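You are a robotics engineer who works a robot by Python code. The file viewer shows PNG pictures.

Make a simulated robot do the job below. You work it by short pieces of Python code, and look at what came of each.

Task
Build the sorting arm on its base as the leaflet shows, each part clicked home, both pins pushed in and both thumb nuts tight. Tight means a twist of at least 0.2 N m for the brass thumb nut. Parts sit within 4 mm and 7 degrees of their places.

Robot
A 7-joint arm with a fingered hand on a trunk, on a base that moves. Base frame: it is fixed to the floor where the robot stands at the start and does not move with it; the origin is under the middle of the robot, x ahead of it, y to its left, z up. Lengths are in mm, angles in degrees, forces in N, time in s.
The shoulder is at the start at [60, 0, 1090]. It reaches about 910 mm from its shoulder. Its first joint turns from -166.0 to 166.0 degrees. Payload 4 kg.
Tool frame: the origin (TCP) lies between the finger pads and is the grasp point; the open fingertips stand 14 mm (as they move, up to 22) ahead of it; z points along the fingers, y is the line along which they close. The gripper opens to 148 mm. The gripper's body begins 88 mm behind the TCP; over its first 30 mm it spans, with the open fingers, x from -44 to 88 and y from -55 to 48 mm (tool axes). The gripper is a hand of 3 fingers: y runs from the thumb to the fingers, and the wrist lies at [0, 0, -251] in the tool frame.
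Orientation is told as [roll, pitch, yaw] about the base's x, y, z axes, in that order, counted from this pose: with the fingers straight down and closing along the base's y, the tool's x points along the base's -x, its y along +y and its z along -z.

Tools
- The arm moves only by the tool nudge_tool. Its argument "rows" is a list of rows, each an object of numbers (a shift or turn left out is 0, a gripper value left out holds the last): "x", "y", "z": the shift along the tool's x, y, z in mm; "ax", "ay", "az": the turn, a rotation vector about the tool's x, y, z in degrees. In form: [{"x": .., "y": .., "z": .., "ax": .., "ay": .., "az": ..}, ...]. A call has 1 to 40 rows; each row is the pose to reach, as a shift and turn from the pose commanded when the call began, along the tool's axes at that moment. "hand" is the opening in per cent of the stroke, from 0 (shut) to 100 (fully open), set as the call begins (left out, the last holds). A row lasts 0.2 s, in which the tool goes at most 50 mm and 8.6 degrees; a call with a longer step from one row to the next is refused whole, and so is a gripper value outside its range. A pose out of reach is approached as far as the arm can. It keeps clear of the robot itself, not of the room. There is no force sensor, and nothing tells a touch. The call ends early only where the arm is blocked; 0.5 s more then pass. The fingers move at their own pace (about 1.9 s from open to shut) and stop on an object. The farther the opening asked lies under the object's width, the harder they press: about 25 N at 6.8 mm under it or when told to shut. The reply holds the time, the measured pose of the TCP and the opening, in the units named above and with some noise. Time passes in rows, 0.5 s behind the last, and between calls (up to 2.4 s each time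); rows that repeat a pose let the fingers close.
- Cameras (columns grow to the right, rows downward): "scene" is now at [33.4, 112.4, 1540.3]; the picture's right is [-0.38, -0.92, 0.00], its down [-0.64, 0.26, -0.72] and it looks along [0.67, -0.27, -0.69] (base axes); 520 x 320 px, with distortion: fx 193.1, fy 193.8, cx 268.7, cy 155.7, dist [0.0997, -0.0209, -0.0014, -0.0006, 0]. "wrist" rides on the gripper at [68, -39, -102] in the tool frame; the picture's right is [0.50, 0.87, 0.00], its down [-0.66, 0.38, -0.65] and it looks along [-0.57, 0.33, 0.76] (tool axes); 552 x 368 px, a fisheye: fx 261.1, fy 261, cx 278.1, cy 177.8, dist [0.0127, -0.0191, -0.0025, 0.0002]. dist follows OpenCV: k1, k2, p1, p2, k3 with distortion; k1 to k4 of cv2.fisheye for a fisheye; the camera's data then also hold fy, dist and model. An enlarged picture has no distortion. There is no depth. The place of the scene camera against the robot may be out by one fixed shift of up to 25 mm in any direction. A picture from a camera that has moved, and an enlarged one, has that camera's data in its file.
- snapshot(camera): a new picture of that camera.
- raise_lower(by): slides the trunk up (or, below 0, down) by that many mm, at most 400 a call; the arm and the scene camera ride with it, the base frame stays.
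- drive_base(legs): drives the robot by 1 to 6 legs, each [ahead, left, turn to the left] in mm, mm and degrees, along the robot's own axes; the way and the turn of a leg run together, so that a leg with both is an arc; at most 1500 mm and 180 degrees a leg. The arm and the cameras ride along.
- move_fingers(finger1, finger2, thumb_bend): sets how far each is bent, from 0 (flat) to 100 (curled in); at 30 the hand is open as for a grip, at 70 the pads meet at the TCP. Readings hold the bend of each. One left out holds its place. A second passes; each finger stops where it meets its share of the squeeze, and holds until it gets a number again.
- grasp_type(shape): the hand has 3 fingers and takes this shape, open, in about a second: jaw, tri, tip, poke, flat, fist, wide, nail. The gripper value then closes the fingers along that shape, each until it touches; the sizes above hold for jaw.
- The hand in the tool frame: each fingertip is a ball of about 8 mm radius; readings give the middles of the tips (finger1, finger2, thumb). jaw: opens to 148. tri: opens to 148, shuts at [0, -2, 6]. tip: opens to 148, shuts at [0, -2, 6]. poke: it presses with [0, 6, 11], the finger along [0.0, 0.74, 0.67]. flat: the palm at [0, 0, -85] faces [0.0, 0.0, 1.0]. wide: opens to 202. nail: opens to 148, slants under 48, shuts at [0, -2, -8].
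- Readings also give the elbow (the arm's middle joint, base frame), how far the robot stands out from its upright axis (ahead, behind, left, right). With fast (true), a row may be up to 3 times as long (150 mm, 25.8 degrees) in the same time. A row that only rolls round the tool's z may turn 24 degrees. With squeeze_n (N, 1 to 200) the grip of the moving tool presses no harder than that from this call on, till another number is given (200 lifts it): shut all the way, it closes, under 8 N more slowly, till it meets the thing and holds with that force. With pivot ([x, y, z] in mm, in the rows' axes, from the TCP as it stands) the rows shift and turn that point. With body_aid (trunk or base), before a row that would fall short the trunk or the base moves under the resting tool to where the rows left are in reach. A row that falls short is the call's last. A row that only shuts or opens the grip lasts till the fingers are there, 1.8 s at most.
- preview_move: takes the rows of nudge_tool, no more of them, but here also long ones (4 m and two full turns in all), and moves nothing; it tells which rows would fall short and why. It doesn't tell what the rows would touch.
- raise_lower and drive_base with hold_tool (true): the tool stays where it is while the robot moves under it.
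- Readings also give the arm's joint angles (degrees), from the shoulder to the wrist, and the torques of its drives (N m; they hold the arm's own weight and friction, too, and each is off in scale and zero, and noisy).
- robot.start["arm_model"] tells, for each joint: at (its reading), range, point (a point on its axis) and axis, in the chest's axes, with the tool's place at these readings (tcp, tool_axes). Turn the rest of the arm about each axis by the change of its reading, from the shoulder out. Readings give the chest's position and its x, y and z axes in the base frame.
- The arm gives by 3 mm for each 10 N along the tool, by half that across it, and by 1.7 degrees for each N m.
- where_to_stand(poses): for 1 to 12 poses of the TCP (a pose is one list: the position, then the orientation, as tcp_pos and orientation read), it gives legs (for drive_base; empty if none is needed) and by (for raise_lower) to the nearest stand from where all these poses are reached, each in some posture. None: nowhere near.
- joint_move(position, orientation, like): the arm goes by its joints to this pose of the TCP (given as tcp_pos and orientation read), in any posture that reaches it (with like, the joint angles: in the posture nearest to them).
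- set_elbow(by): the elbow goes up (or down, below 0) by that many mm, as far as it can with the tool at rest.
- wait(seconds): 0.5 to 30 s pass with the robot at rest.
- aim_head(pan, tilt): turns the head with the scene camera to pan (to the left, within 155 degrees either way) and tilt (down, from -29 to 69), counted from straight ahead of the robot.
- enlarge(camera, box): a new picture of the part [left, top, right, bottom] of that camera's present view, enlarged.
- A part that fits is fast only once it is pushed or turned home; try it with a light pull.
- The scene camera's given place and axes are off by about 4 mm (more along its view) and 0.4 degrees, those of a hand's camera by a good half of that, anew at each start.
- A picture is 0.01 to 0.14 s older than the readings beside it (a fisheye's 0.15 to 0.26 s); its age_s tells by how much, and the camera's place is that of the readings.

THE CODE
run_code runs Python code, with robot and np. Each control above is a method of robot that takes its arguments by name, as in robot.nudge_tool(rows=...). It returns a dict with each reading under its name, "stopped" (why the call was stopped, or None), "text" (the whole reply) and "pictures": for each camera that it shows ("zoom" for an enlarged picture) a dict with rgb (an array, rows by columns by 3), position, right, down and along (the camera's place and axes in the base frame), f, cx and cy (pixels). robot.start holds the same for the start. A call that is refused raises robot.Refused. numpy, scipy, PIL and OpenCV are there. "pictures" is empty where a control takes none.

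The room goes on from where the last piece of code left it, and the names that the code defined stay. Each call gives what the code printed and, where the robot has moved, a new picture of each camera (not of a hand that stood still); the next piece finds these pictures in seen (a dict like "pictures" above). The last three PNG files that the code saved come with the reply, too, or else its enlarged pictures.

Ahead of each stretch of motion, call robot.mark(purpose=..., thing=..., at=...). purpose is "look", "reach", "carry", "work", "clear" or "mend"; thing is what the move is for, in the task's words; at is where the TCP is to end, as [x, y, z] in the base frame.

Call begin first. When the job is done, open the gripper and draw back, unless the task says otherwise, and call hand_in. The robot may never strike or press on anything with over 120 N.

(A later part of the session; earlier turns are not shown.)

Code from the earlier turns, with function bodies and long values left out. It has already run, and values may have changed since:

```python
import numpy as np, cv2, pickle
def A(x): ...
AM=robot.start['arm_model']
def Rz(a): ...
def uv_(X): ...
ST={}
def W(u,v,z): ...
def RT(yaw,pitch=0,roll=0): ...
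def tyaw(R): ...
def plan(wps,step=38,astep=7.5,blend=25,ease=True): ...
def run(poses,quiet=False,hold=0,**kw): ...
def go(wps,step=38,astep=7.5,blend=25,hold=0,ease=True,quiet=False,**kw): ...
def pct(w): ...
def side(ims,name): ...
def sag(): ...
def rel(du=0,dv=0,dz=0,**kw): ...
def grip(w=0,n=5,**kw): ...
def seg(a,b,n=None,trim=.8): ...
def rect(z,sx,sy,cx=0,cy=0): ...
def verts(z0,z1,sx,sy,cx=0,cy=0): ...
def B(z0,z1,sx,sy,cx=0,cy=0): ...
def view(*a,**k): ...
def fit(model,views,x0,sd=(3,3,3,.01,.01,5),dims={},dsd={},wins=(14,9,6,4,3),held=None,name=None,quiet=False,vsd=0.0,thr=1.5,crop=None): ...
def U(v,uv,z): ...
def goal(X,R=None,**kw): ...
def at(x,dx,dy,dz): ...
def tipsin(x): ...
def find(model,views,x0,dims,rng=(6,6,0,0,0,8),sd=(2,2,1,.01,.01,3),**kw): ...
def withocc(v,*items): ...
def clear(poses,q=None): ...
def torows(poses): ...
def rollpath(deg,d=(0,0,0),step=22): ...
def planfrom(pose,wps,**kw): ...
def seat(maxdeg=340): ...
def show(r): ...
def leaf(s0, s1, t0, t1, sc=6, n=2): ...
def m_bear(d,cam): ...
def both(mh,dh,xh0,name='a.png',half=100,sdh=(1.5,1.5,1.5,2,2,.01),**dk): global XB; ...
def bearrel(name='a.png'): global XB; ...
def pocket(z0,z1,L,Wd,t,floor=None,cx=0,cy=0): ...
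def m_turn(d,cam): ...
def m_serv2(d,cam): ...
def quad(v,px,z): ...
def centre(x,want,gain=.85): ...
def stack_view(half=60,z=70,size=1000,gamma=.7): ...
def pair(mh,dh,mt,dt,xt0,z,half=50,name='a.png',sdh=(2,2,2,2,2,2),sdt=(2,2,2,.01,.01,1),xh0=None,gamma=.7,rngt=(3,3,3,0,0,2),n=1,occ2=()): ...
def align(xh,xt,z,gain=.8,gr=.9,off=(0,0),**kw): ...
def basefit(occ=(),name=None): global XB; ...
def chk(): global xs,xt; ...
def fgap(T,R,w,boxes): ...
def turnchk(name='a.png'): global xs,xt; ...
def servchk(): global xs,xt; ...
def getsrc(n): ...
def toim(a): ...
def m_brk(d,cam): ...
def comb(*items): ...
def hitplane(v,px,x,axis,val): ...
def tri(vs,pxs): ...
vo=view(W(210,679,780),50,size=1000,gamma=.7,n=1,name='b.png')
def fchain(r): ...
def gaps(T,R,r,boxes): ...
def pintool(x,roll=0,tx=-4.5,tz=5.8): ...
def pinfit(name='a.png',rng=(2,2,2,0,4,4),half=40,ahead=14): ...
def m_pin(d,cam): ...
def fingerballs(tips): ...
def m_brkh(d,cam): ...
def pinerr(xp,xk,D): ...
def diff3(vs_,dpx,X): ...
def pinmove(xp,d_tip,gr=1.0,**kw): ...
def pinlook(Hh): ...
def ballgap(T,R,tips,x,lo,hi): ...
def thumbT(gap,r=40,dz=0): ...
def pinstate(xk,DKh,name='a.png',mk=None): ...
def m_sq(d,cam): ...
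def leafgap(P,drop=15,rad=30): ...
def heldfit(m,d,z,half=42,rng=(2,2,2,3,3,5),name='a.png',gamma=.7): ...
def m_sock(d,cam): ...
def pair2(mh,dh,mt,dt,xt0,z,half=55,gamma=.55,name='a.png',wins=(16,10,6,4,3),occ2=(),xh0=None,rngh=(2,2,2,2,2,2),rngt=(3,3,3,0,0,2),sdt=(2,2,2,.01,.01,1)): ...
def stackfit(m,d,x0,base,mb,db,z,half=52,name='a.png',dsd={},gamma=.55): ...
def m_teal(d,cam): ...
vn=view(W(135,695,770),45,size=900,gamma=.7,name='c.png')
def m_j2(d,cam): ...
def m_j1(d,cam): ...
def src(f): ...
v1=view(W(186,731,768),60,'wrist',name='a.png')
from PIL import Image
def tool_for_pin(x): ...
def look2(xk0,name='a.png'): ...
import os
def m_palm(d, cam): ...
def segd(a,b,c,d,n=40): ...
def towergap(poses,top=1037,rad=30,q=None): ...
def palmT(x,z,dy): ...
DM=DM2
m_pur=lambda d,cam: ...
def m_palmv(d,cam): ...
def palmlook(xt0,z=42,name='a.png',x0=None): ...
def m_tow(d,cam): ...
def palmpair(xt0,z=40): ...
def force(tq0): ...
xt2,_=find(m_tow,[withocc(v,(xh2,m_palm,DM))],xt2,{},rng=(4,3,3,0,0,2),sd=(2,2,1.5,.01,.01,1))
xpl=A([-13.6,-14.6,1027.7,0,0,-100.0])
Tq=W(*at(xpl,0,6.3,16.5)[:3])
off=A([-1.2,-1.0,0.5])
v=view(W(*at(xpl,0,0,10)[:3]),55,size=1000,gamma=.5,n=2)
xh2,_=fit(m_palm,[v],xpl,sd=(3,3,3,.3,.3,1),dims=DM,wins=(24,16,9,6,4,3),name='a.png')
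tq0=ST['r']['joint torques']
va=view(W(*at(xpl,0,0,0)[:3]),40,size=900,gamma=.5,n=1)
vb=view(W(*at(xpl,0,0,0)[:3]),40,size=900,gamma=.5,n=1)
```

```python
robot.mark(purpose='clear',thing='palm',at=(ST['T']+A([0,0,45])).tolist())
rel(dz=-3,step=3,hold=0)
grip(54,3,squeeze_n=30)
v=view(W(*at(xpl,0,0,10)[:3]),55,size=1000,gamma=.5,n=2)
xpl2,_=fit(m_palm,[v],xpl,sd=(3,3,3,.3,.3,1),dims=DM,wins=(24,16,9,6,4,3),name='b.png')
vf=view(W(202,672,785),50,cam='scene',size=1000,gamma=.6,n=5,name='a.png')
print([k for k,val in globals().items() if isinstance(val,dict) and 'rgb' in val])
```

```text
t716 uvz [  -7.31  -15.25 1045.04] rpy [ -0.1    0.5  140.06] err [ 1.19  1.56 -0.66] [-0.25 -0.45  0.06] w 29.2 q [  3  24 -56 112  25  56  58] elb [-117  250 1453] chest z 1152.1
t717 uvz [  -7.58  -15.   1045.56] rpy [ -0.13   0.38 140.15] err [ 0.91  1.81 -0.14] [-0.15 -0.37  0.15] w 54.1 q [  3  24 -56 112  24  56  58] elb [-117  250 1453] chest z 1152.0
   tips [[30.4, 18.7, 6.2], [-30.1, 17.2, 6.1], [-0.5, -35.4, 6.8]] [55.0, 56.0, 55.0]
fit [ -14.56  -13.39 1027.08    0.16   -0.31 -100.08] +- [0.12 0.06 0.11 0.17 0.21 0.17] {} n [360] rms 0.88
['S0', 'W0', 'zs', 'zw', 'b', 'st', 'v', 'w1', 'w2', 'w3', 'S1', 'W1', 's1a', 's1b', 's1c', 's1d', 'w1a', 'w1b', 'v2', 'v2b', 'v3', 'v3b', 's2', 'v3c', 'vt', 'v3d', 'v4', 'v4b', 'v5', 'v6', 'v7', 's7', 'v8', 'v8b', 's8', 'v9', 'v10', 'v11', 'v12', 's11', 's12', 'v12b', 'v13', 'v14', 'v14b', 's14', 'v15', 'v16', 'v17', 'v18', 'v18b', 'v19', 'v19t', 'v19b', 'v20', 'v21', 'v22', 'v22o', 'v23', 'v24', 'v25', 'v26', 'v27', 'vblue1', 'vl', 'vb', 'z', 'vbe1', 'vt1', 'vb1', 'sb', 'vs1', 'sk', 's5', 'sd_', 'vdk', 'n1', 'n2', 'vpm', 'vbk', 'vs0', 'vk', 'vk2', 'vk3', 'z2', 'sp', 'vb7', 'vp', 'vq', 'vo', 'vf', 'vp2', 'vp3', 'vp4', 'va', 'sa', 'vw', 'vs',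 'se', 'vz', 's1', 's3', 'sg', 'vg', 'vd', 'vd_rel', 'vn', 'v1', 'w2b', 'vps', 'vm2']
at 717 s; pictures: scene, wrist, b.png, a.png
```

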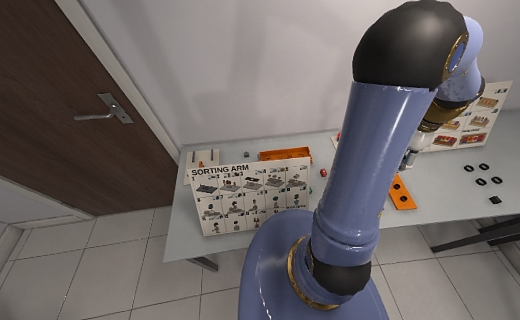

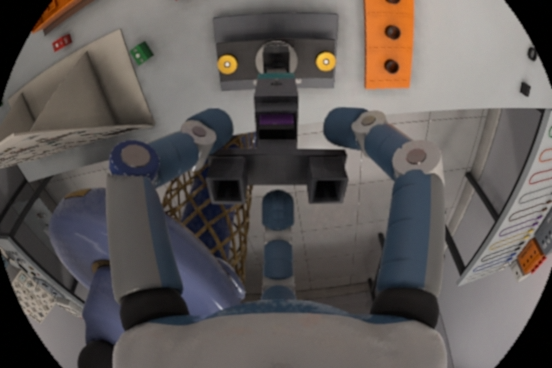

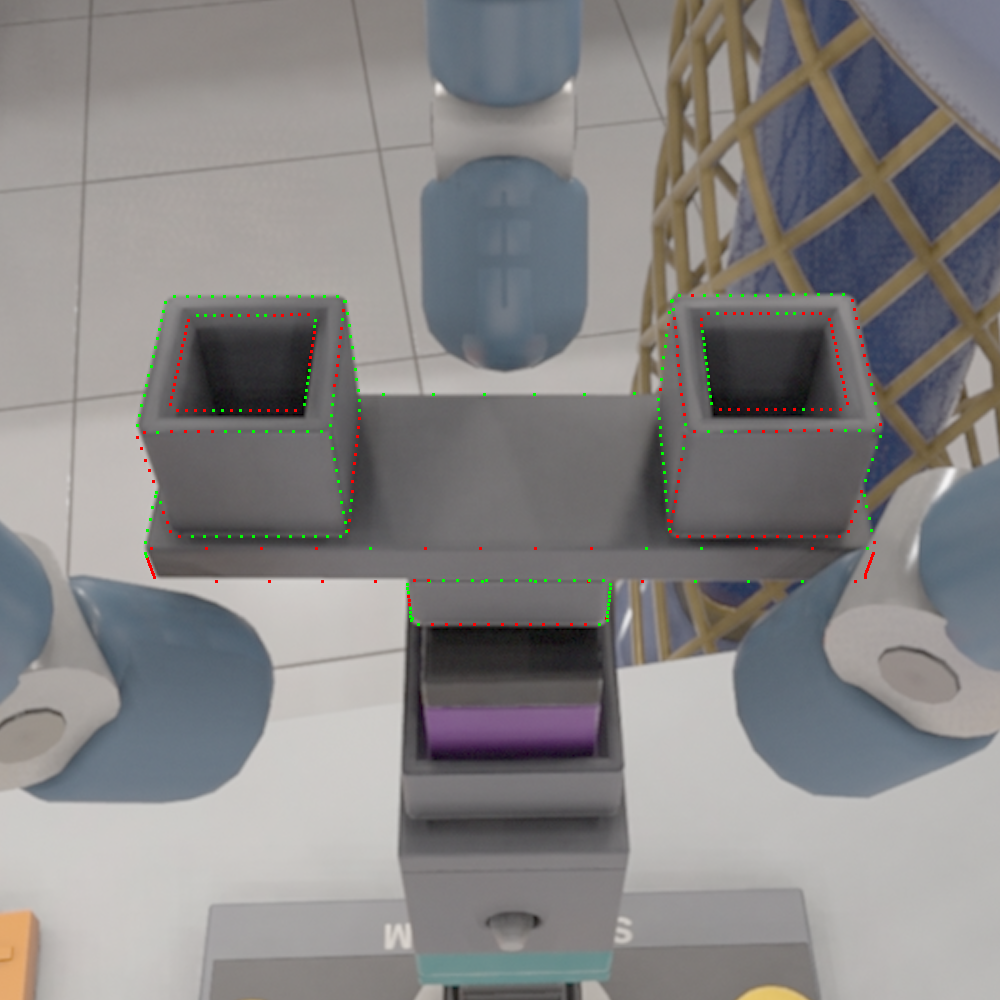

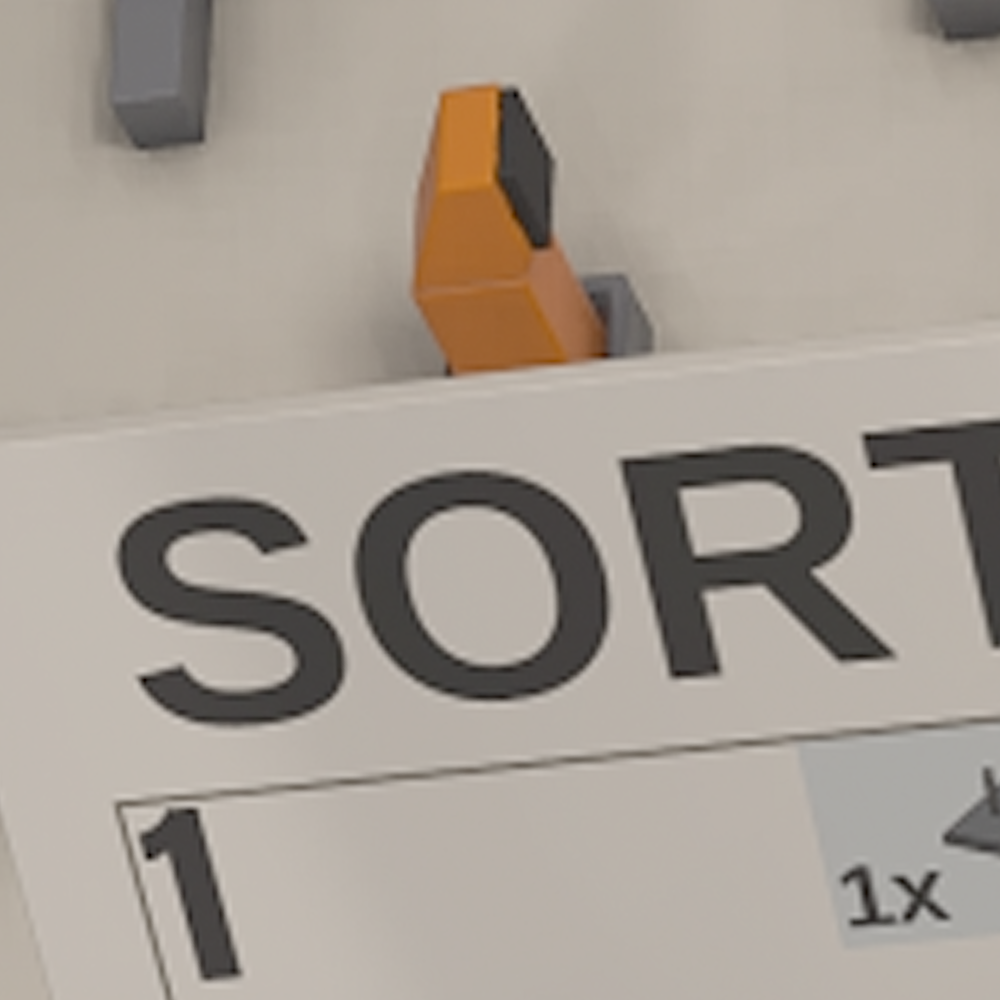

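```python
names=['vo','vq','vp','vp3','vp4','vn','sp','v1','vz']
ims=[]
from PIL import ImageDraw
for n in names:
    im=Image.fromarray(globals()[n]['rgb']).resize((600,600)); ImageDraw.Draw(im).text((5,5),n+' '+str(np.round(uv_(A(globals()[n]['position'])))),fill=(255,0,0)); ims.append(im)
M=Image.new('RGB',(1800,1800))
for i,im in enumerate(ims): M.paste(im,((i%3)*600,(i//3)*600))
M.save('a.png')
if os.path.exists('b.png'): os.remove('b.png')
```

```text
at 717 s; pictures: a.png
```

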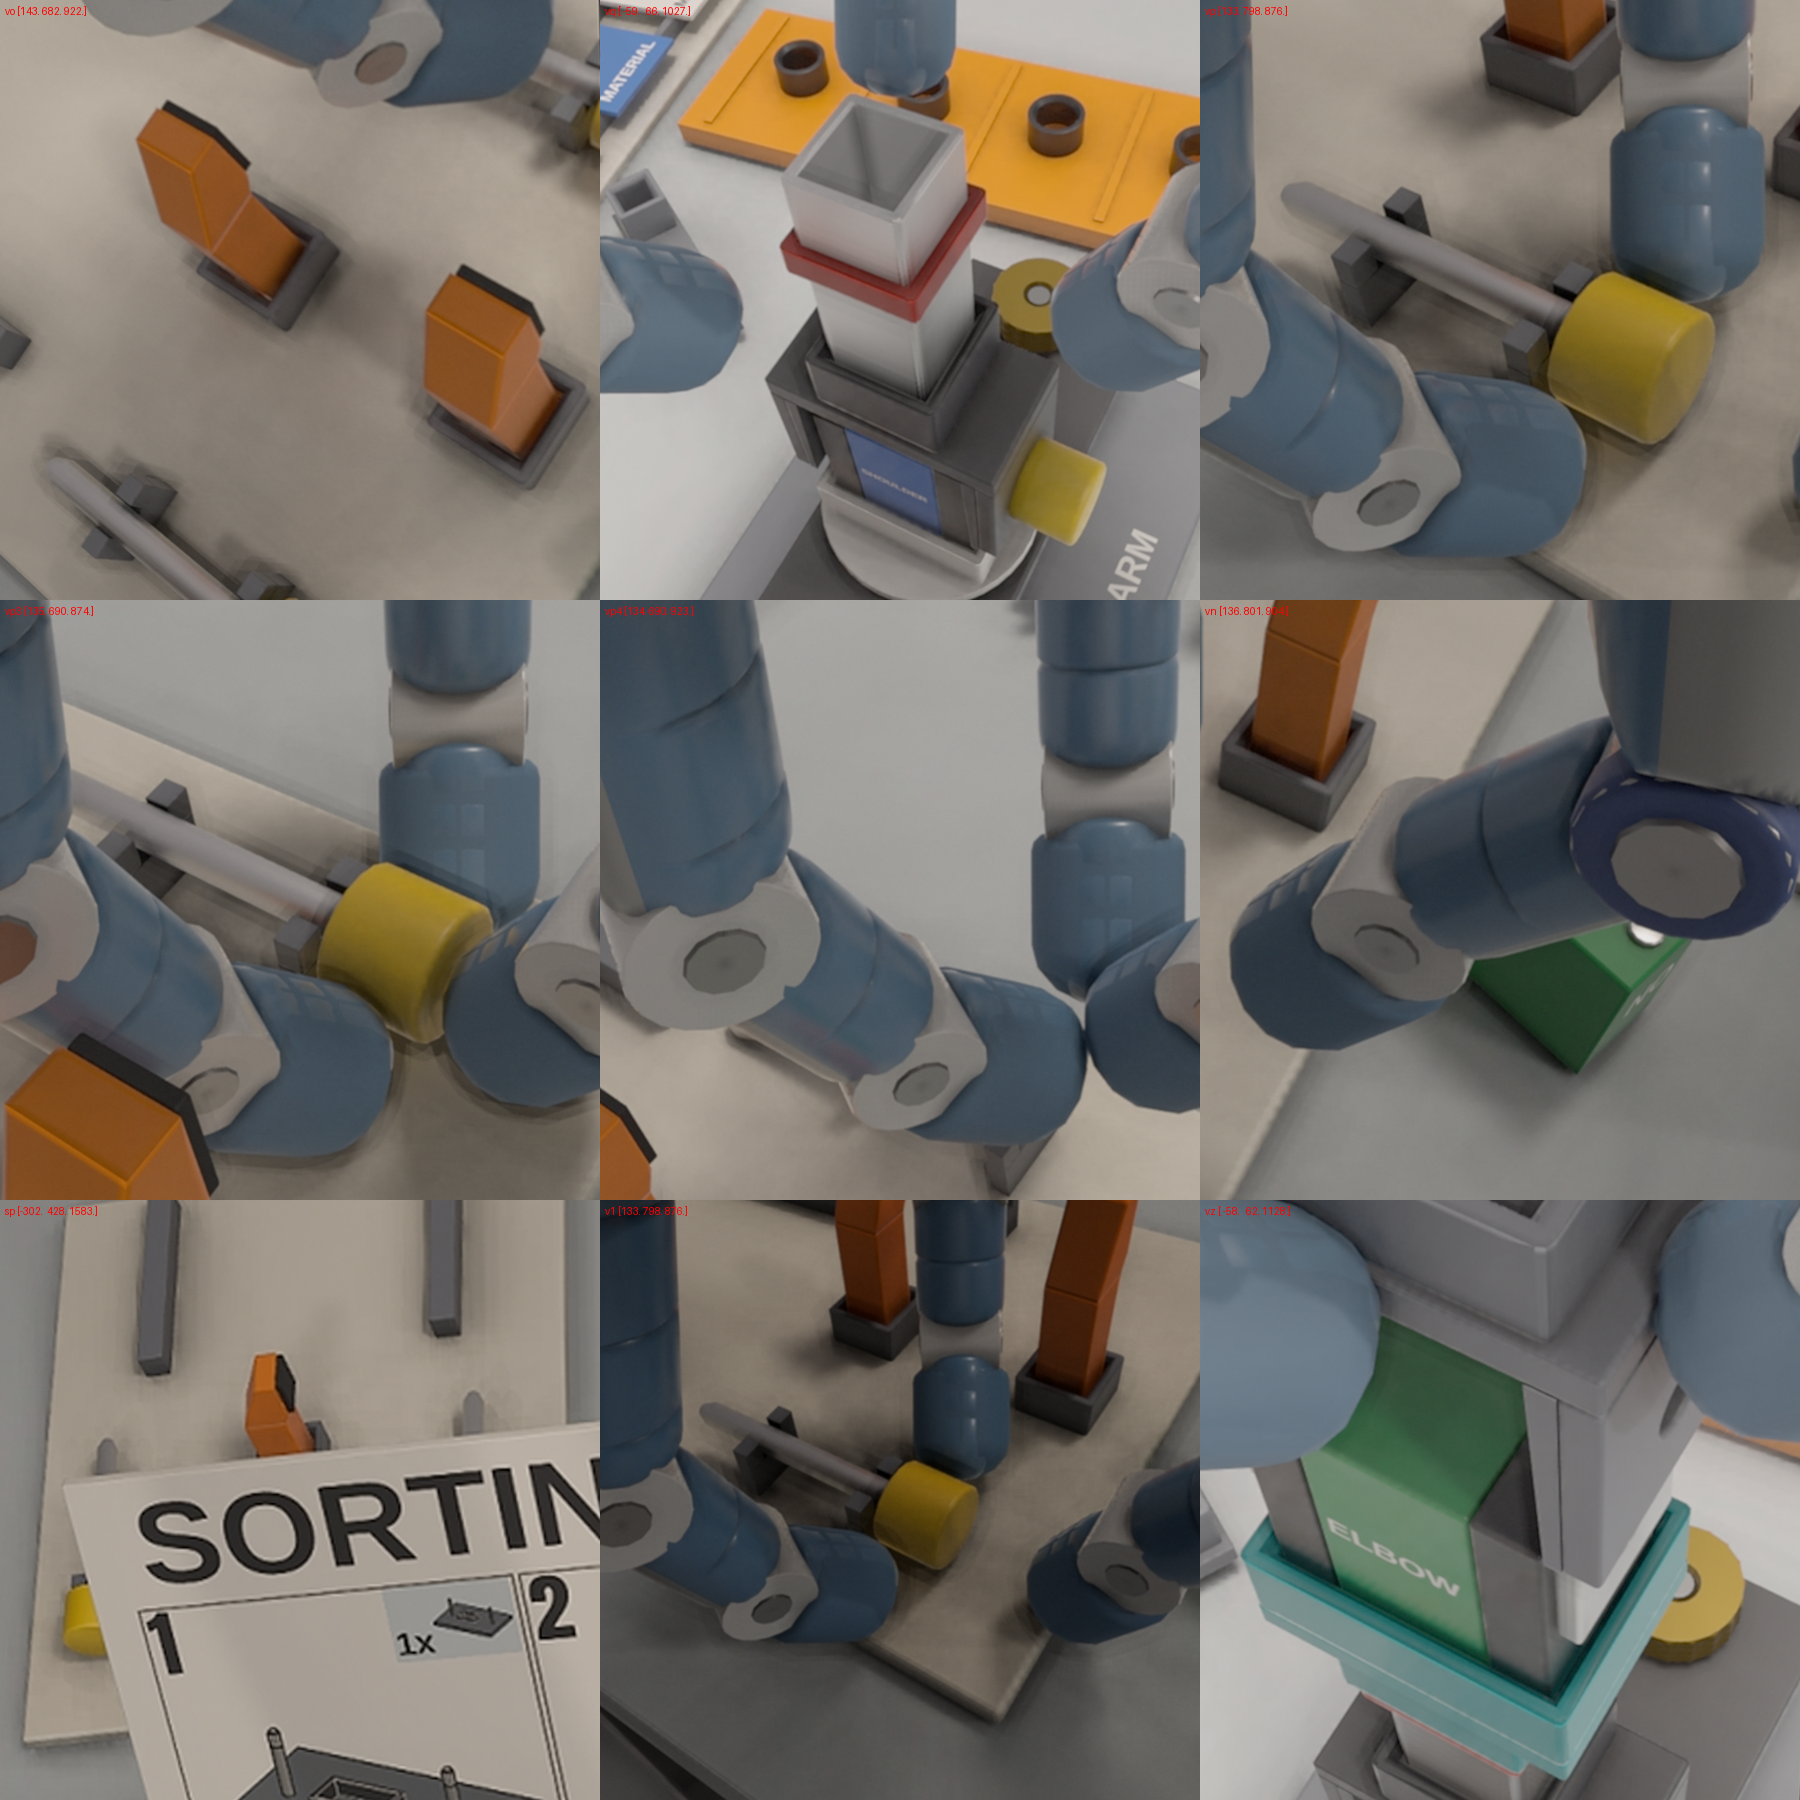

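```python
Image.fromarray(vo['rgb']).save('a.png'); print(vo['rgb'].shape, v1['rgb'].shape, vn['rgb'].shape)
s=vo['rgb'].shape[0]/600
pts={'top outer far':(138,138),'top outer near':(191,171),'top inner near':(214,140),'top inner far':(160,108),'knee outer far':(158,218),'knee outer near':(211,252),'knee inner near':(250,197)}
vfp={'top outer far':(441,93),'top outer near':(436,193),'top inner near':(496,187),'top inner far':(500,85),'knee outer near':(416,293),'knee inner near':(528,283)}
for k in vfp:
    X=tri([vo,vf],[A(pts[k])*s,vfp[k]]); print(k,X)
```

```text
(1000, 1000, 3) (800, 800, 3) (900, 900, 3)
top outer far (array([119.59, 663.53, 894.67]), [39.2, 39.2])
top outer near (array([126.47, 666.03, 875.33]), [42.3, 42.3])
top inner near (array([135.52, 664.16, 860.56]), [42.9, 42.9])
top inner far (array([130.03, 662.32, 879.23]), [40.2, 40.2])
knee outer near (array([135.19, 671.63, 849.73]), [45.1, 45.1])
knee inner near (array([149.14, 667.22, 824.69]), [45.7, 45.7])
at 717 s; pictures: a.png
```

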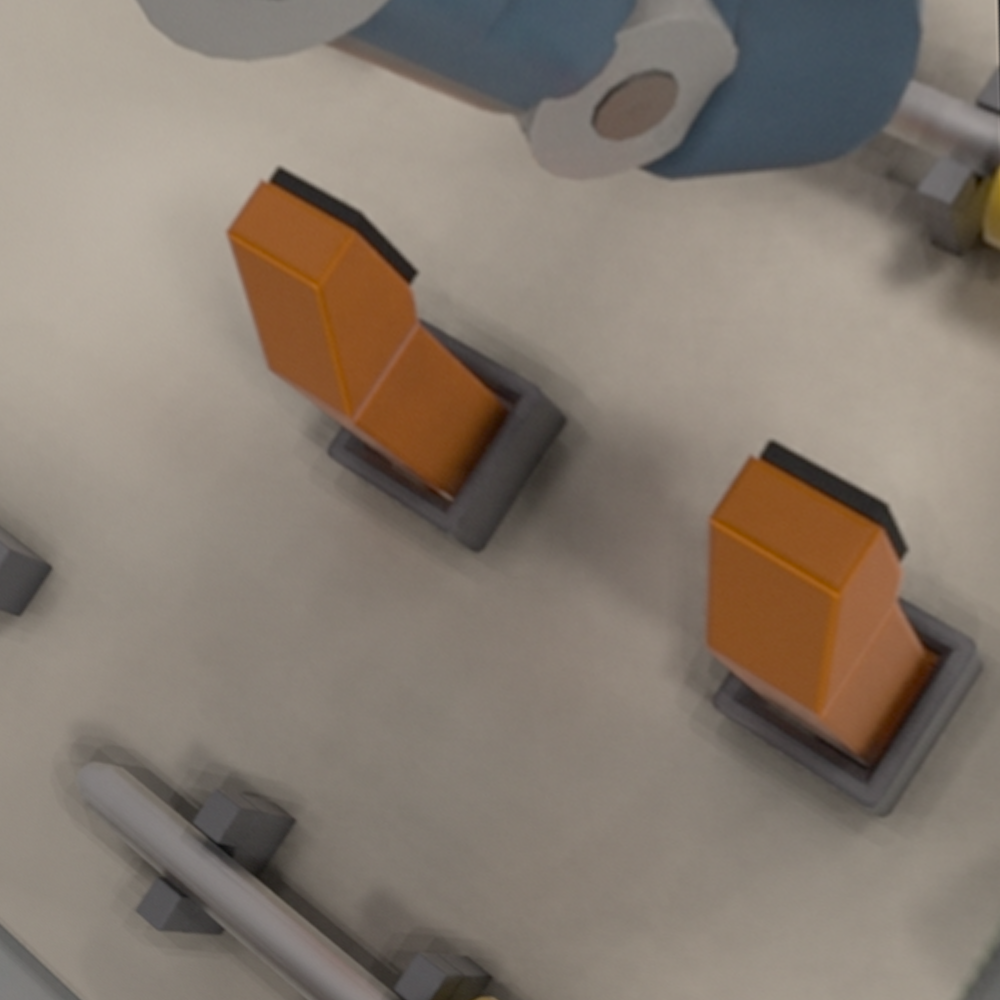

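```python
def m_fing(d,cam):
    # origin: middle of the foot; pad faces -y
    w=d['w']/2; t=d['t']/2; zk=d['zk']; H=d['H']; yo=d['yo']; yi=d['yi']; z0=d.get('z0',0)
    E=rect(zk,2*w,2*t)+verts(z0,zk,2*w,2*t)+rect(H,2*w,yo-yi,0,(yo+yi)/2)
    if z0==0: E+=rect(0,2*w,2*t)
    for s in (-1,1):
        E+=[seg((s*w,t,zk),(s*w,yo,H)),seg((s*w,-t,zk),(s*w,yi,H))]
    pw=d['pw']/2; yp=d['yp']; zt=d['zt']; zb=d['zb']
    E+=[seg((-pw,yp,zt),(pw,yp,zt)),seg((-pw,yp,zb),(pw,yp,zb))]+[seg((s*pw,yp,zb),(s*pw,yp,zt)) for s in (-1,1)]
    occ=[B(0,zk,2*w,2*t),B(zb,zt,2*pw,yi-yp,0,(yi+yp)/2)]
    n=8
    for i in range(n):
        a=zk+(H-zk)*i/n; b=zk+(H-zk)*(i+1)/n
        ya=t+(yo-t)*(i+1)/n; yb=-t+(yi+t)*(i if yi<-t else i+1)/n
        occ.append(B(a,b,2*w,ya-yb,0,(ya+yb)/2))
    return E,occ
for nm,px,z in [('far top outer far',(230,232),807),('far top outer near',(319,286),807),('far top inner near',(356,232),807),('far top inner far',(263,181),807),('far pad',(278,167),807),('far pad2',(358,210),807),
                ('far knee o far',(267,367),786),('far knee o near',(352,420),786),('far knee i near',(418,326),786),
                ('near top o far',(711,520),807),('near top o near',(837,593),807),('near top i near',(882,527),807),('near top i far',(751,457),807),
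                ('near knee o far',(707,646),786),('near knee o near',(820,712),786),('near knee i near',(898,606),786),
                ('sock near',(714,697),766.7),('sock near',(878,805),766.7),('sock near',(976,642),766.7),('sock far',(330,450),766.7),('sock far',(450,528),766.7),('sock far',(536,386),766.7)]:
    print(nm,U(vo,px,z).round(1),U(vo,px,z-3).round(1))
```

```text
far top outer far [235.  672.6 807. ] [237.3 672.3 804. ]
far top outer near [223.4 672.8 807. ] [225.5 672.4 804. ]
far top inner near [223.3 666.9 807. ] [225.4 666.4 804. ]
far top inner far [235.1 667.  807. ] [237.5 666.5 804. ]
far pad [234.5 665.2 807. ] [236.9 664.7 804. ]
far pad2 [224.5 665.1 807. ] [226.6 664.6 804. ]
far knee o far [237.9 680.4 786. ] [240.  680.3 783. ]
far knee o near [225.8 680.4 786. ] [227.6 680.2 783. ]
far knee i near [225.4 668.8 786. ] [227.2 668.4 783. ]
near top o far [180.9 673.1 807. ] [181.9 672.7 804. ]
near top o near [169.5 673.  807. ] [170.2 672.7 804. ]
near top i near [169.3 667.  807. ] [170.1 666.5 804. ]
near top i far [180.9 667.3 807. ] [182.  666.8 804. ]
near knee o far [182.  680.6 786. ] [182.9 680.5 783. ]
near knee o near [170.4 680.3 786. ] [171.  680.1 783. ]
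near knee i near [169.6 668.9 786. ] [170.3 668.5 783. ]
sock near [184.3 683.8 766.7] [185.2 683.7 763.7]
sock near [165.2 684.  766.7] [165.7 683.9 763.7]
sock near [165.6 665.7 766.7] [166.1 665.3 763.7]
sock far [237.9 683.8 766.7] [239.7 683.7 763.7]
sock far [219.5 683.8 766.7] [221.  683.8 763.7]
sock far [220.3 665.5 766.7] [221.8 665.1 763.7]
at 717 s; pictures: none, as the robot has not moved
```

```python
DF=dict(w=11.6,t=11.6,zk=33,H=51.3,yo=-1.6,yi=-7.6,pw=10.2,yp=-9.5,zt=51.3,zb=39,z0=11)
dsd=dict(w=.6,t=.6,zk=3,H=2,yo=1.5,yi=1.5,pw=1,yp=1.5,zt=2,zb=3)
ZR=755.7
xfa,DFa=fit(m_fing,[vo,v1,vn],[175.0,674.8,ZR,0,0,0],sd=(2,2,.01,.5,.5,2),dims=DF,dsd=dsd,wins=(24,16,10,6,4),name='a.png',vsd=1.5)
xfb,DFb=fit(m_fing,[vo,vf,v1],[229.0,674.8,ZR,0,0,0],sd=(2,2,.01,.5,.5,2),dims=DFa,dsd=dsd,wins=(24,16,10,6,4),name='b.png',vsd=1.5)
```

```text
fit [175.32 675.34 755.7    0.3   -0.02  -0.05] +- [0.86 1.08 0.01 0.37 0.23 0.32] {'w': 11.9, 't': 11.8, 'zk': 32.73, 'H': 50.8, 'yo': -1.77, 'yi': -7.77, 'pw': 10.72, 'yp': -9.36, 'zt': 51.38, 'zb': 38.92} n [178, 106, 70] rms 0.62 voff [-0.   -0.39  0.02 -0.67  0.18  0.02  0.88  0.49 -0.33]
fit [229.94 674.78 755.7   -0.04  -0.35  -0.22] +- [0.98 0.86 0.01 0.29 0.33 0.34] {'w': 11.98, 't': 11.88, 'zk': 32.87, 'H': 50.94, 'yo': -1.95, 'yi': -7.96, 'pw': 13.73, 'yp': -9.11, 'zt': 53.98, 'zb': 35.07} n [170, 167, 52] rms 0.75 voff [-0.2  -0.06  0.24  1.02 -0.19  0.77 -0.3   0.18 -0.36]
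at 717 s; pictures: none, as the robot has not moved
```

```python
DF=dict(DFa); DF.update(w=11.9,t=11.85,zk=32.8,H=50.9,yo=-1.85,yi=-7.85,pw=10.4,yp=-9.5,zt=51.0,zb=38.9)
xfa,_=fit(m_fing,[vo,v1],xfa,sd=(2,2,.01,.5,.5,2),dims=DF,wins=(10,6,4),name='a.png',vsd=1.5)
xfb,DFb=fit(m_fing,[vo,vf],xfb,sd=(2,2,.01,.5,.5,2),dims=DF,dsd=dict(zb=2,pw=.3,yp=.3),wins=(10,6,4),name='b.png',vsd=1.5)
for n in ('a.png','b.png'): Image.open(n).save('x'+n)
robot.snapshot(camera='wrist') and None
```

```text
fit [175.02 675.26 755.7    0.21   0.    -0.28] +- [0.95 0.99 0.01 0.19 0.23 0.36] {} n [178, 106] rms 0.65 voff [ 0.26 -0.35 -0.02 -0.44  0.32  0.08]
fit [230.27 674.79 755.7    0.29  -0.33   0.  ] +- [1.02 0.95 0.01 0.13 0.3  0.34] {'zb': 36.9, 'pw': 10.53, 'yp': -9.54} n [176, 183] rms 0.72 voff [-0.46  0.13  0.21  0.65 -0.15  1.01]
at 717 s; pictures: b.png, xa.png, xb.png
```

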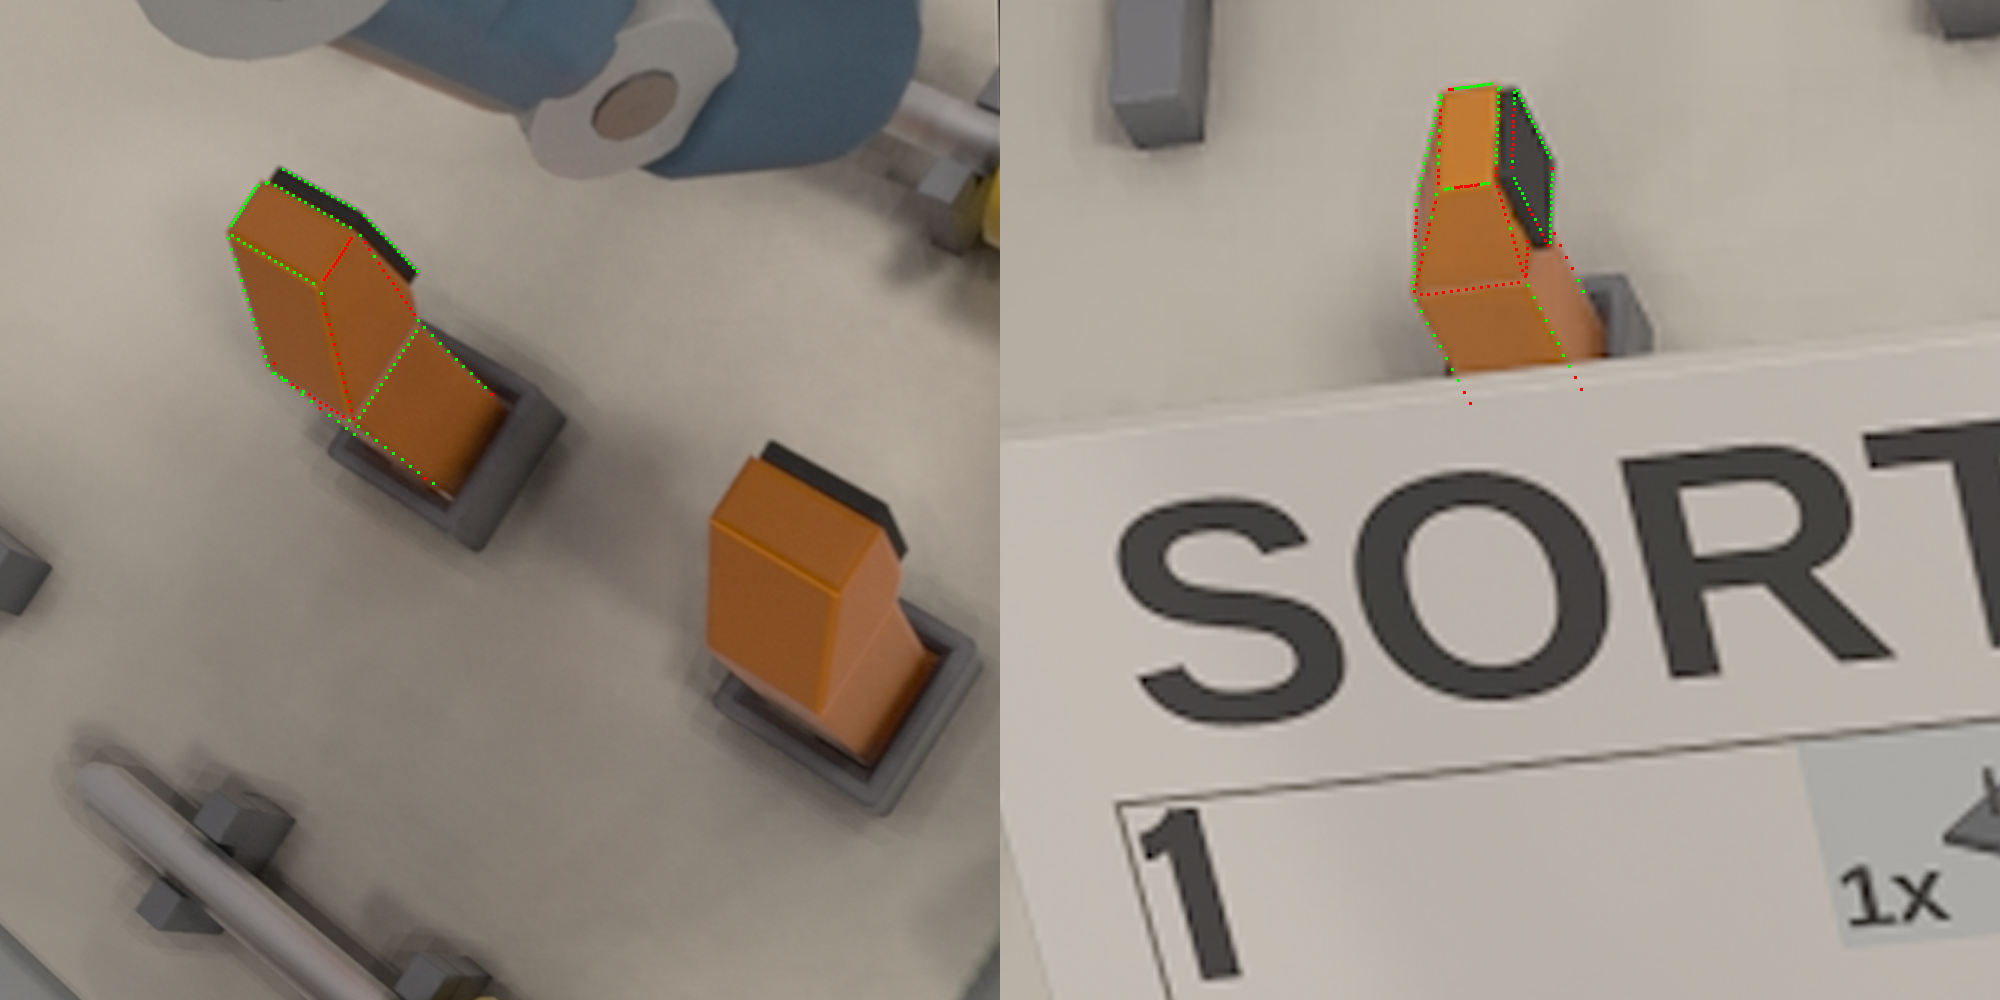

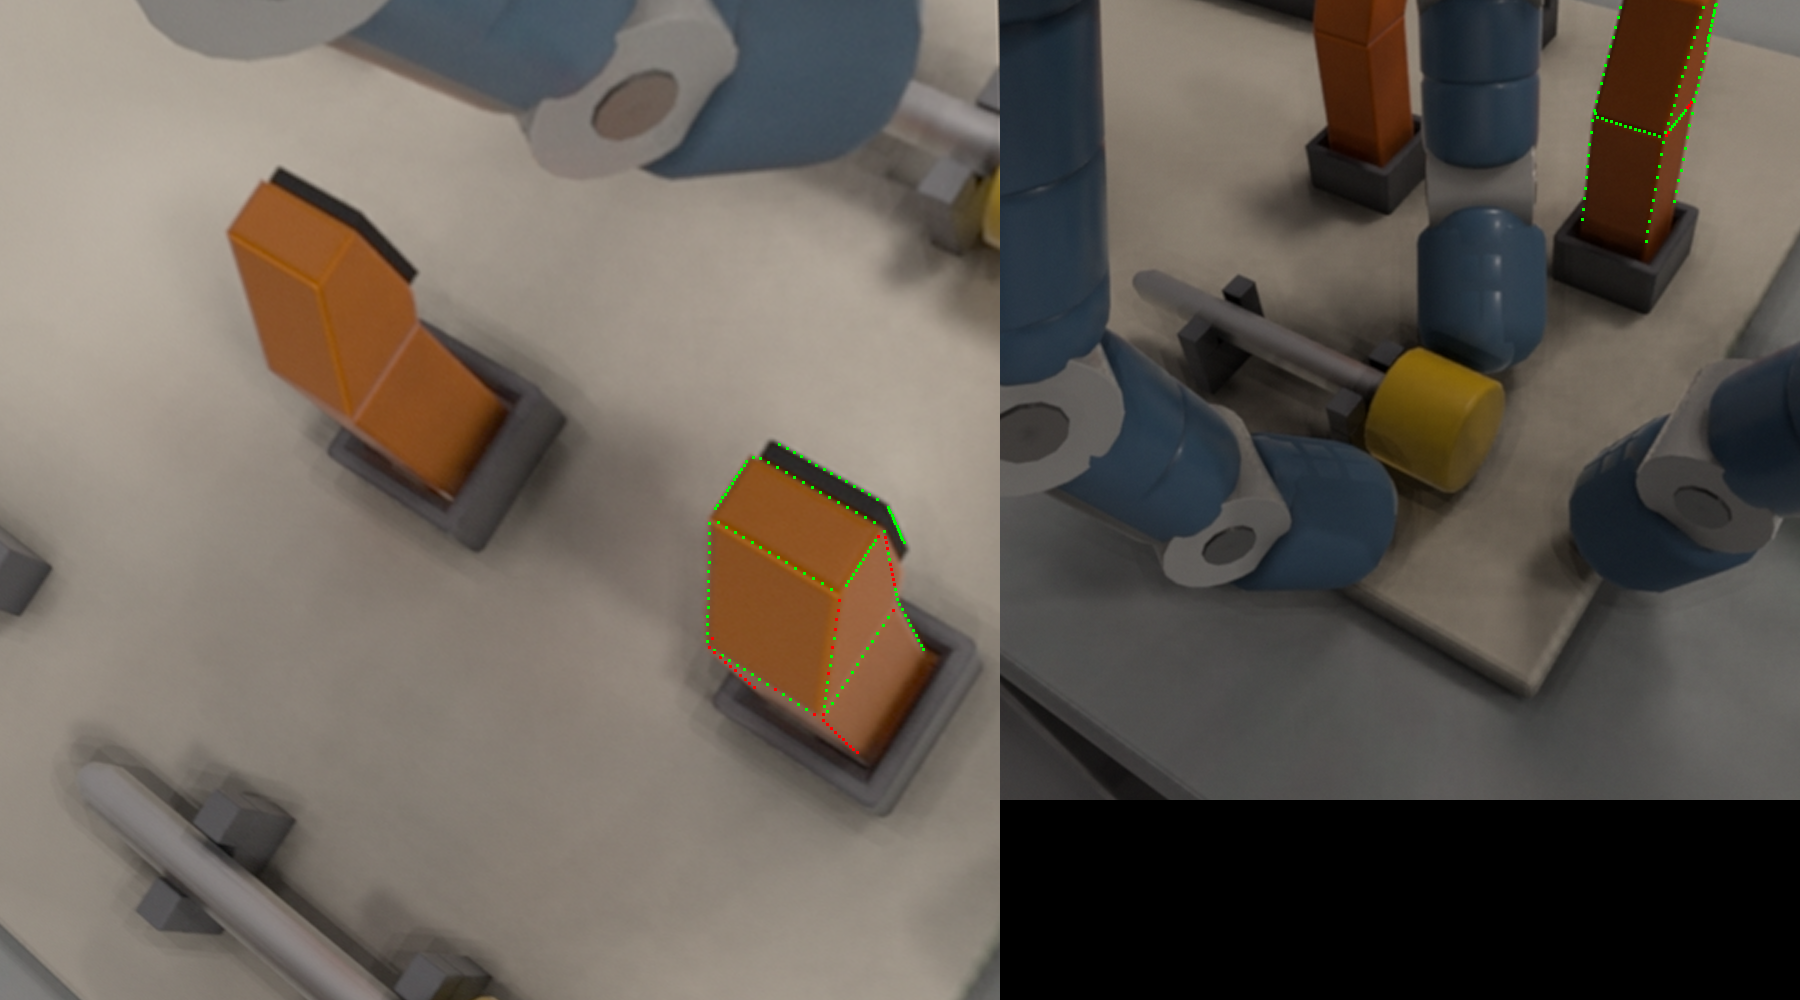

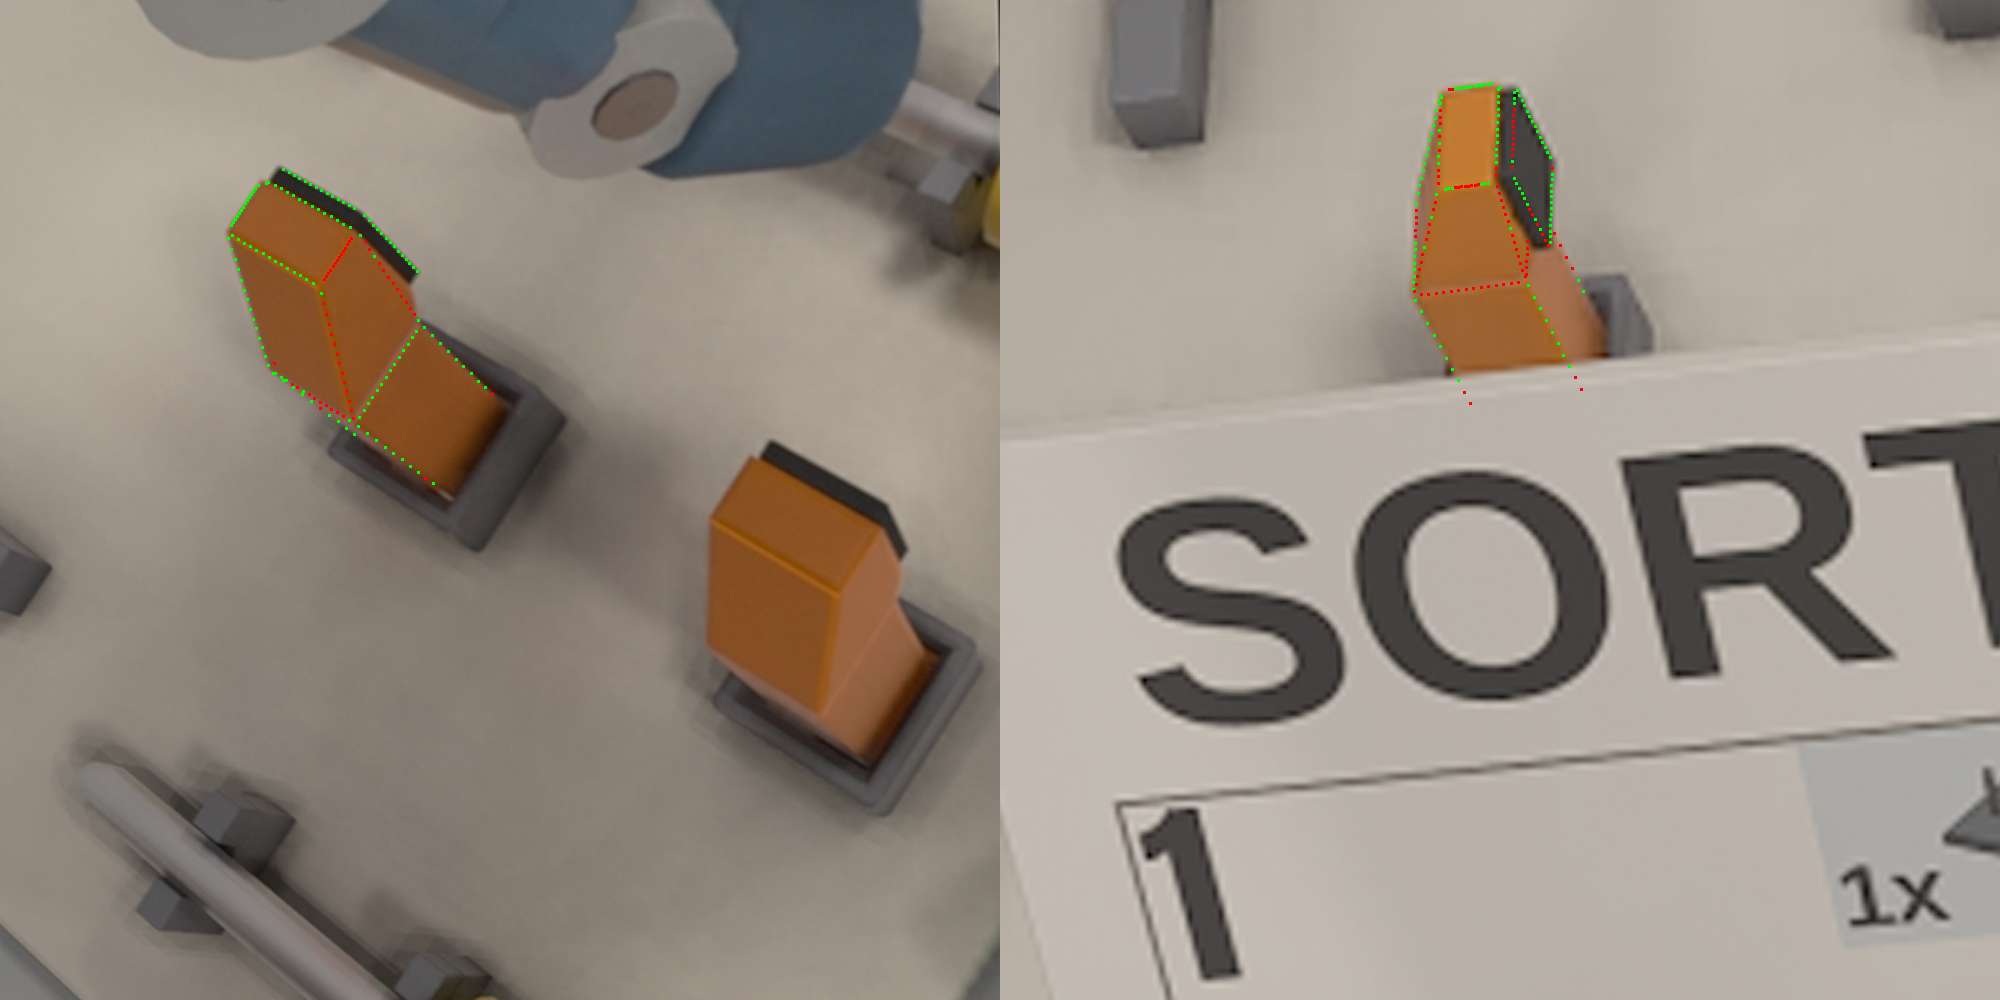

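```python
for n in ('xa.png','xb.png','b.png'):
    if os.path.exists(n): os.remove(n)
DF['zb']=37.0; DF['pw']=10.5
print(robot.start['arm_model'] if False else AM['range'] if isinstance(AM,dict) and 'range' in AM else '')
Rf=RT(285); Tf=W(*at(xfa,0.8,-0.8,34.5)[:3]); print(uv_(Tf))
wps=[(ST['cT']+A([0,0,42]),RT(140)),(W(35,170,1088),RT(195)),(W(125,440,1075),RT(255)),(W(168,640,960),RT(283)),(Tf+A([0,0,75]),Rf),(Tf+A([0,0,42]),Rf)]
P=plan(wps,step=42,astep=8,blend=28); print(len(P)); qe=clear(P); print(leafgap(P))
clear([(Tf,Rf)],q=qe)
print(gaps(Tf,Rf,21,{'nb':((224,665,755),(236.3,681,807))}))
for p in P: print(np.round(uv_(p[0])),np.round(tyaw(p[1])))
```

```text
[[-164.0, 164.0], [-84.0, 118.0], [-147.0, 147.0], [2.0, 147.0], [-164.0, 164.0], [-115.0, 115.0], [-172.0, 172.0]]
[175.81 674.46 790.2 ]
26
gaps {'fore': 76, 'upper': 215, 'hand': 55, 'fing': 26, 'cam': 62} q end [-46.  64.  -9.  67.  11.  50.  20.]
28
gaps {'fore': 47, 'upper': 185, 'hand': 63, 'fing': 98, 'cam': 100} q end [-46.  70.  -9.  64.  11.  47.  20.]
{'nb': [36.8, 17.0, 60.5]}
[  -8.  -17. 1062.] [  0.   0. 140.]
[  -7.   -9. 1084.] [  0.   0. 142.]
[  -1.   15. 1088.] [  0.   0. 149.]
[   5.   42. 1088.] [  0.   0. 157.]
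[  11.   69. 1088.] [  0.   0. 165.]
[  18.   96. 1088.] [  0.   0. 173.]
[  24.  123. 1088.] [   0.    0. -179.]
[  30.  150. 1088.] [   0.    0. -171.]
[  38.  179. 1087.] [   0.    0. -163.]
[  50.  214. 1086.] [   0.    0. -155.]
[  62.  250. 1084.] [   0.    0. -147.]
[  74.  286. 1082.] [   0.    0. -139.]
[  85.  321. 1081.] [   0.    0. -131.]
[  97.  357. 1079.] [   0.    0. -123.]
[ 109.  393. 1077.] [   0.    0. -116.]
[ 121.  428. 1075.] [   0.    0. -108.]
[ 130.  464. 1061.] [   0.    0. -102.]
[ 138.  499. 1041.] [  0.   0. -97.]
[ 145.  535. 1021.] [  0.   0. -92.]
[ 153.  570. 1000.] [  0.   0. -87.]
[161. 606. 980.] [  0.   0. -82.]
[167. 637. 956.] [  0.   0. -77.]
[171. 655. 920.] [  0.   0. -76.]
[174. 668. 881.] [  0.   0. -75.]
[176. 674. 849.] [  0.   0. -75.]
[176. 674. 832.] [  0.   0. -75.]
at 717 s; pictures: none, as the robot has not moved
```

```python
run(plan([(ST['cT']+A([0,0,34]),RT(140))],step=20,ease=False))
robot.mark(purpose='reach',thing='first orange finger',at=Tf.tolist())
wps=[(ST['cT']+A([0,6,9]),RT(142)),(W(35,170,1088),RT(195)),(W(125,440,1078),RT(255)),(W(170,640,965),RT(283)),(Tf+A([0,0,75]),Rf),(Tf+A([-1,-1,40]),Rf)]
go(wps,step=42,astep=8,blend=28,hold=2,hand=pct(27))
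v=view(W(*at(xfa,0,0,28)[:3]),42,size=1000,gamma=.6,n=2)
xf1,_=find(m_fing,[v],xfa,DF,rng=(3,3,2,0,0,3),sd=(2,2,1.5,1,1,2),name='a.png')
print(tipsin(xf1),Rz(-xf1[5])@(uv_(ST['T'])-xf1[:3]))
```

```text
t718 uvz [  -7.14  -16.54 1080.43] rpy [ -0.06   0.45 140.16] err [1.36 0.26 0.73] [-0.24 -0.38  0.16] w 54.2 q [  1  21 -59 109  21  61  61] elb [-128  255 1462] chest z 1152.0
t724 uvz [176.4  673.83 827.  ] rpy [ -0.09   0.03 -75.  ] err [ 1.49  0.46 -3.2 ] [0.  0.1 0. ] w 27.2 q [-46  65  -9  67  11  49  19] elb [ -42  513 1263] chest z 1152.0
fit [176.15 674.82 755.14  -0.38  -0.77   0.15] +- [0.24 0.24 0.42 0.38 0.35 0.37] {} n [176] rms 0.7
[[  6.04  19.02  65.81]
 [ 16.81 -15.69  66.92]
 [-19.51  -7.1   66.23]] [ 0.25 -0.99 71.87]
at 724 s; pictures: scene, wrist, a.png
```

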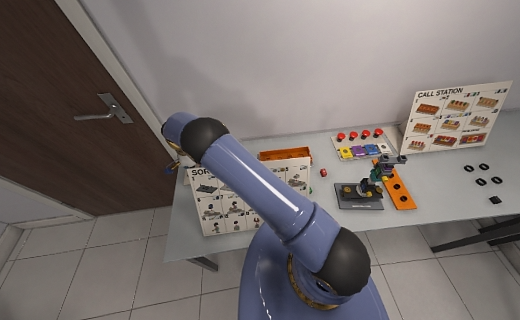

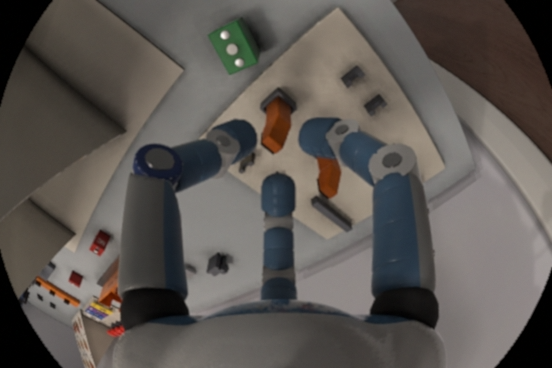

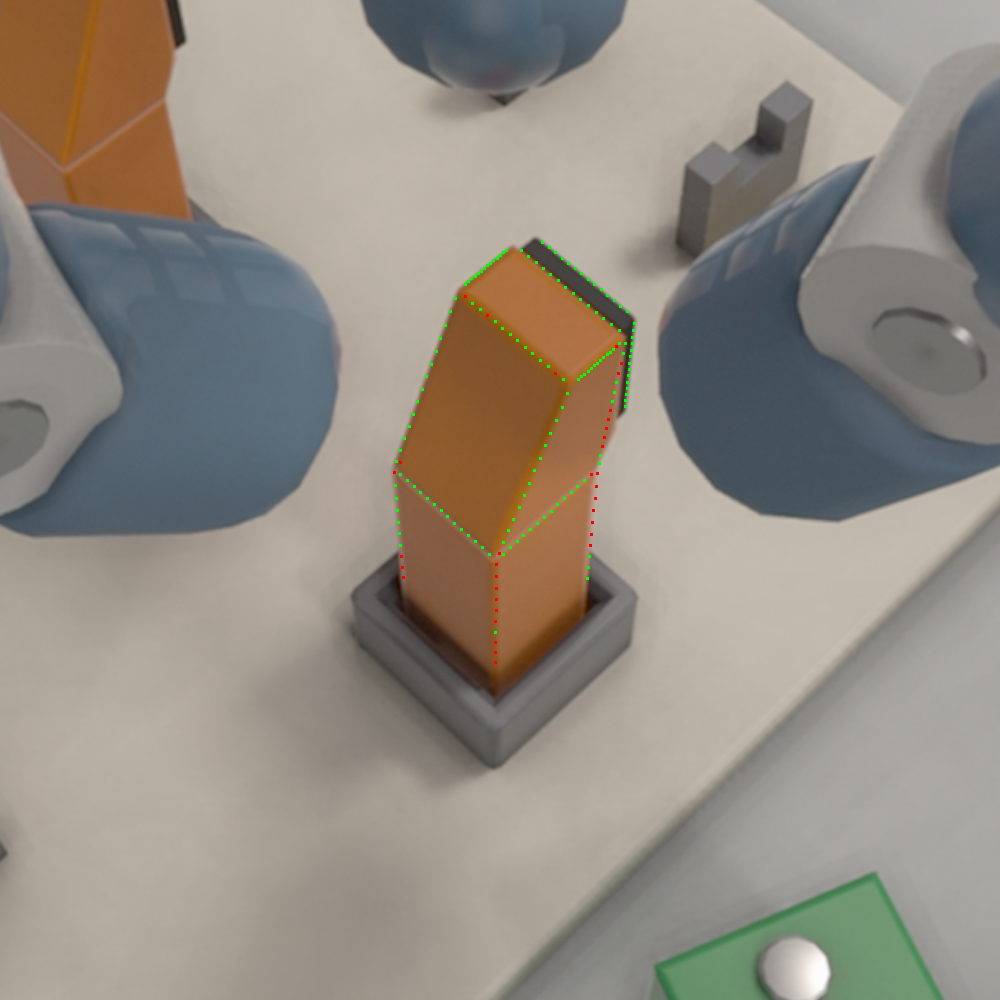

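```python
xf1[3]=xf1[4]=0
goal(at(xf1,0.8,-0.8,34.3)[:3],RT(285+xf1[5]),step=16,hold=2)
v=view(W(*at(xfa,0,0,28)[:3]),42,size=1000,gamma=.6,n=2)
xf2,_=find(m_fing,[v],xf1,DF,rng=(3,3,3,0,0,3),sd=(3,3,3,.5,.5,2),name='a.png')
print(tipsin(xf2),Rz(-xf2[5])@(uv_(ST['T'])-xf2[:3]))
```

```text
t725 uvz [177.88 673.96 792.96] rpy [ -0.07  -0.01 -74.95] err [2.42 0.4  0.33] [-0.03  0.07 -0.11] w 27.2 q [-46  70 -10  64  13  47  18] elb [ -39  523 1237] chest z 1153.7
fit [176.42 674.85 756.02  -0.5   -0.21   0.4 ] +- [0.21 0.19 0.29 0.3  0.25 0.41] {} n [162] rms 0.7
[[  6.56  19.26  30.97]
 [ 17.19 -15.5   32.13]
 [-19.09  -6.78  31.07]] [ 1.46 -0.9  36.94]
at 725 s; pictures: scene, wrist, a.png
```

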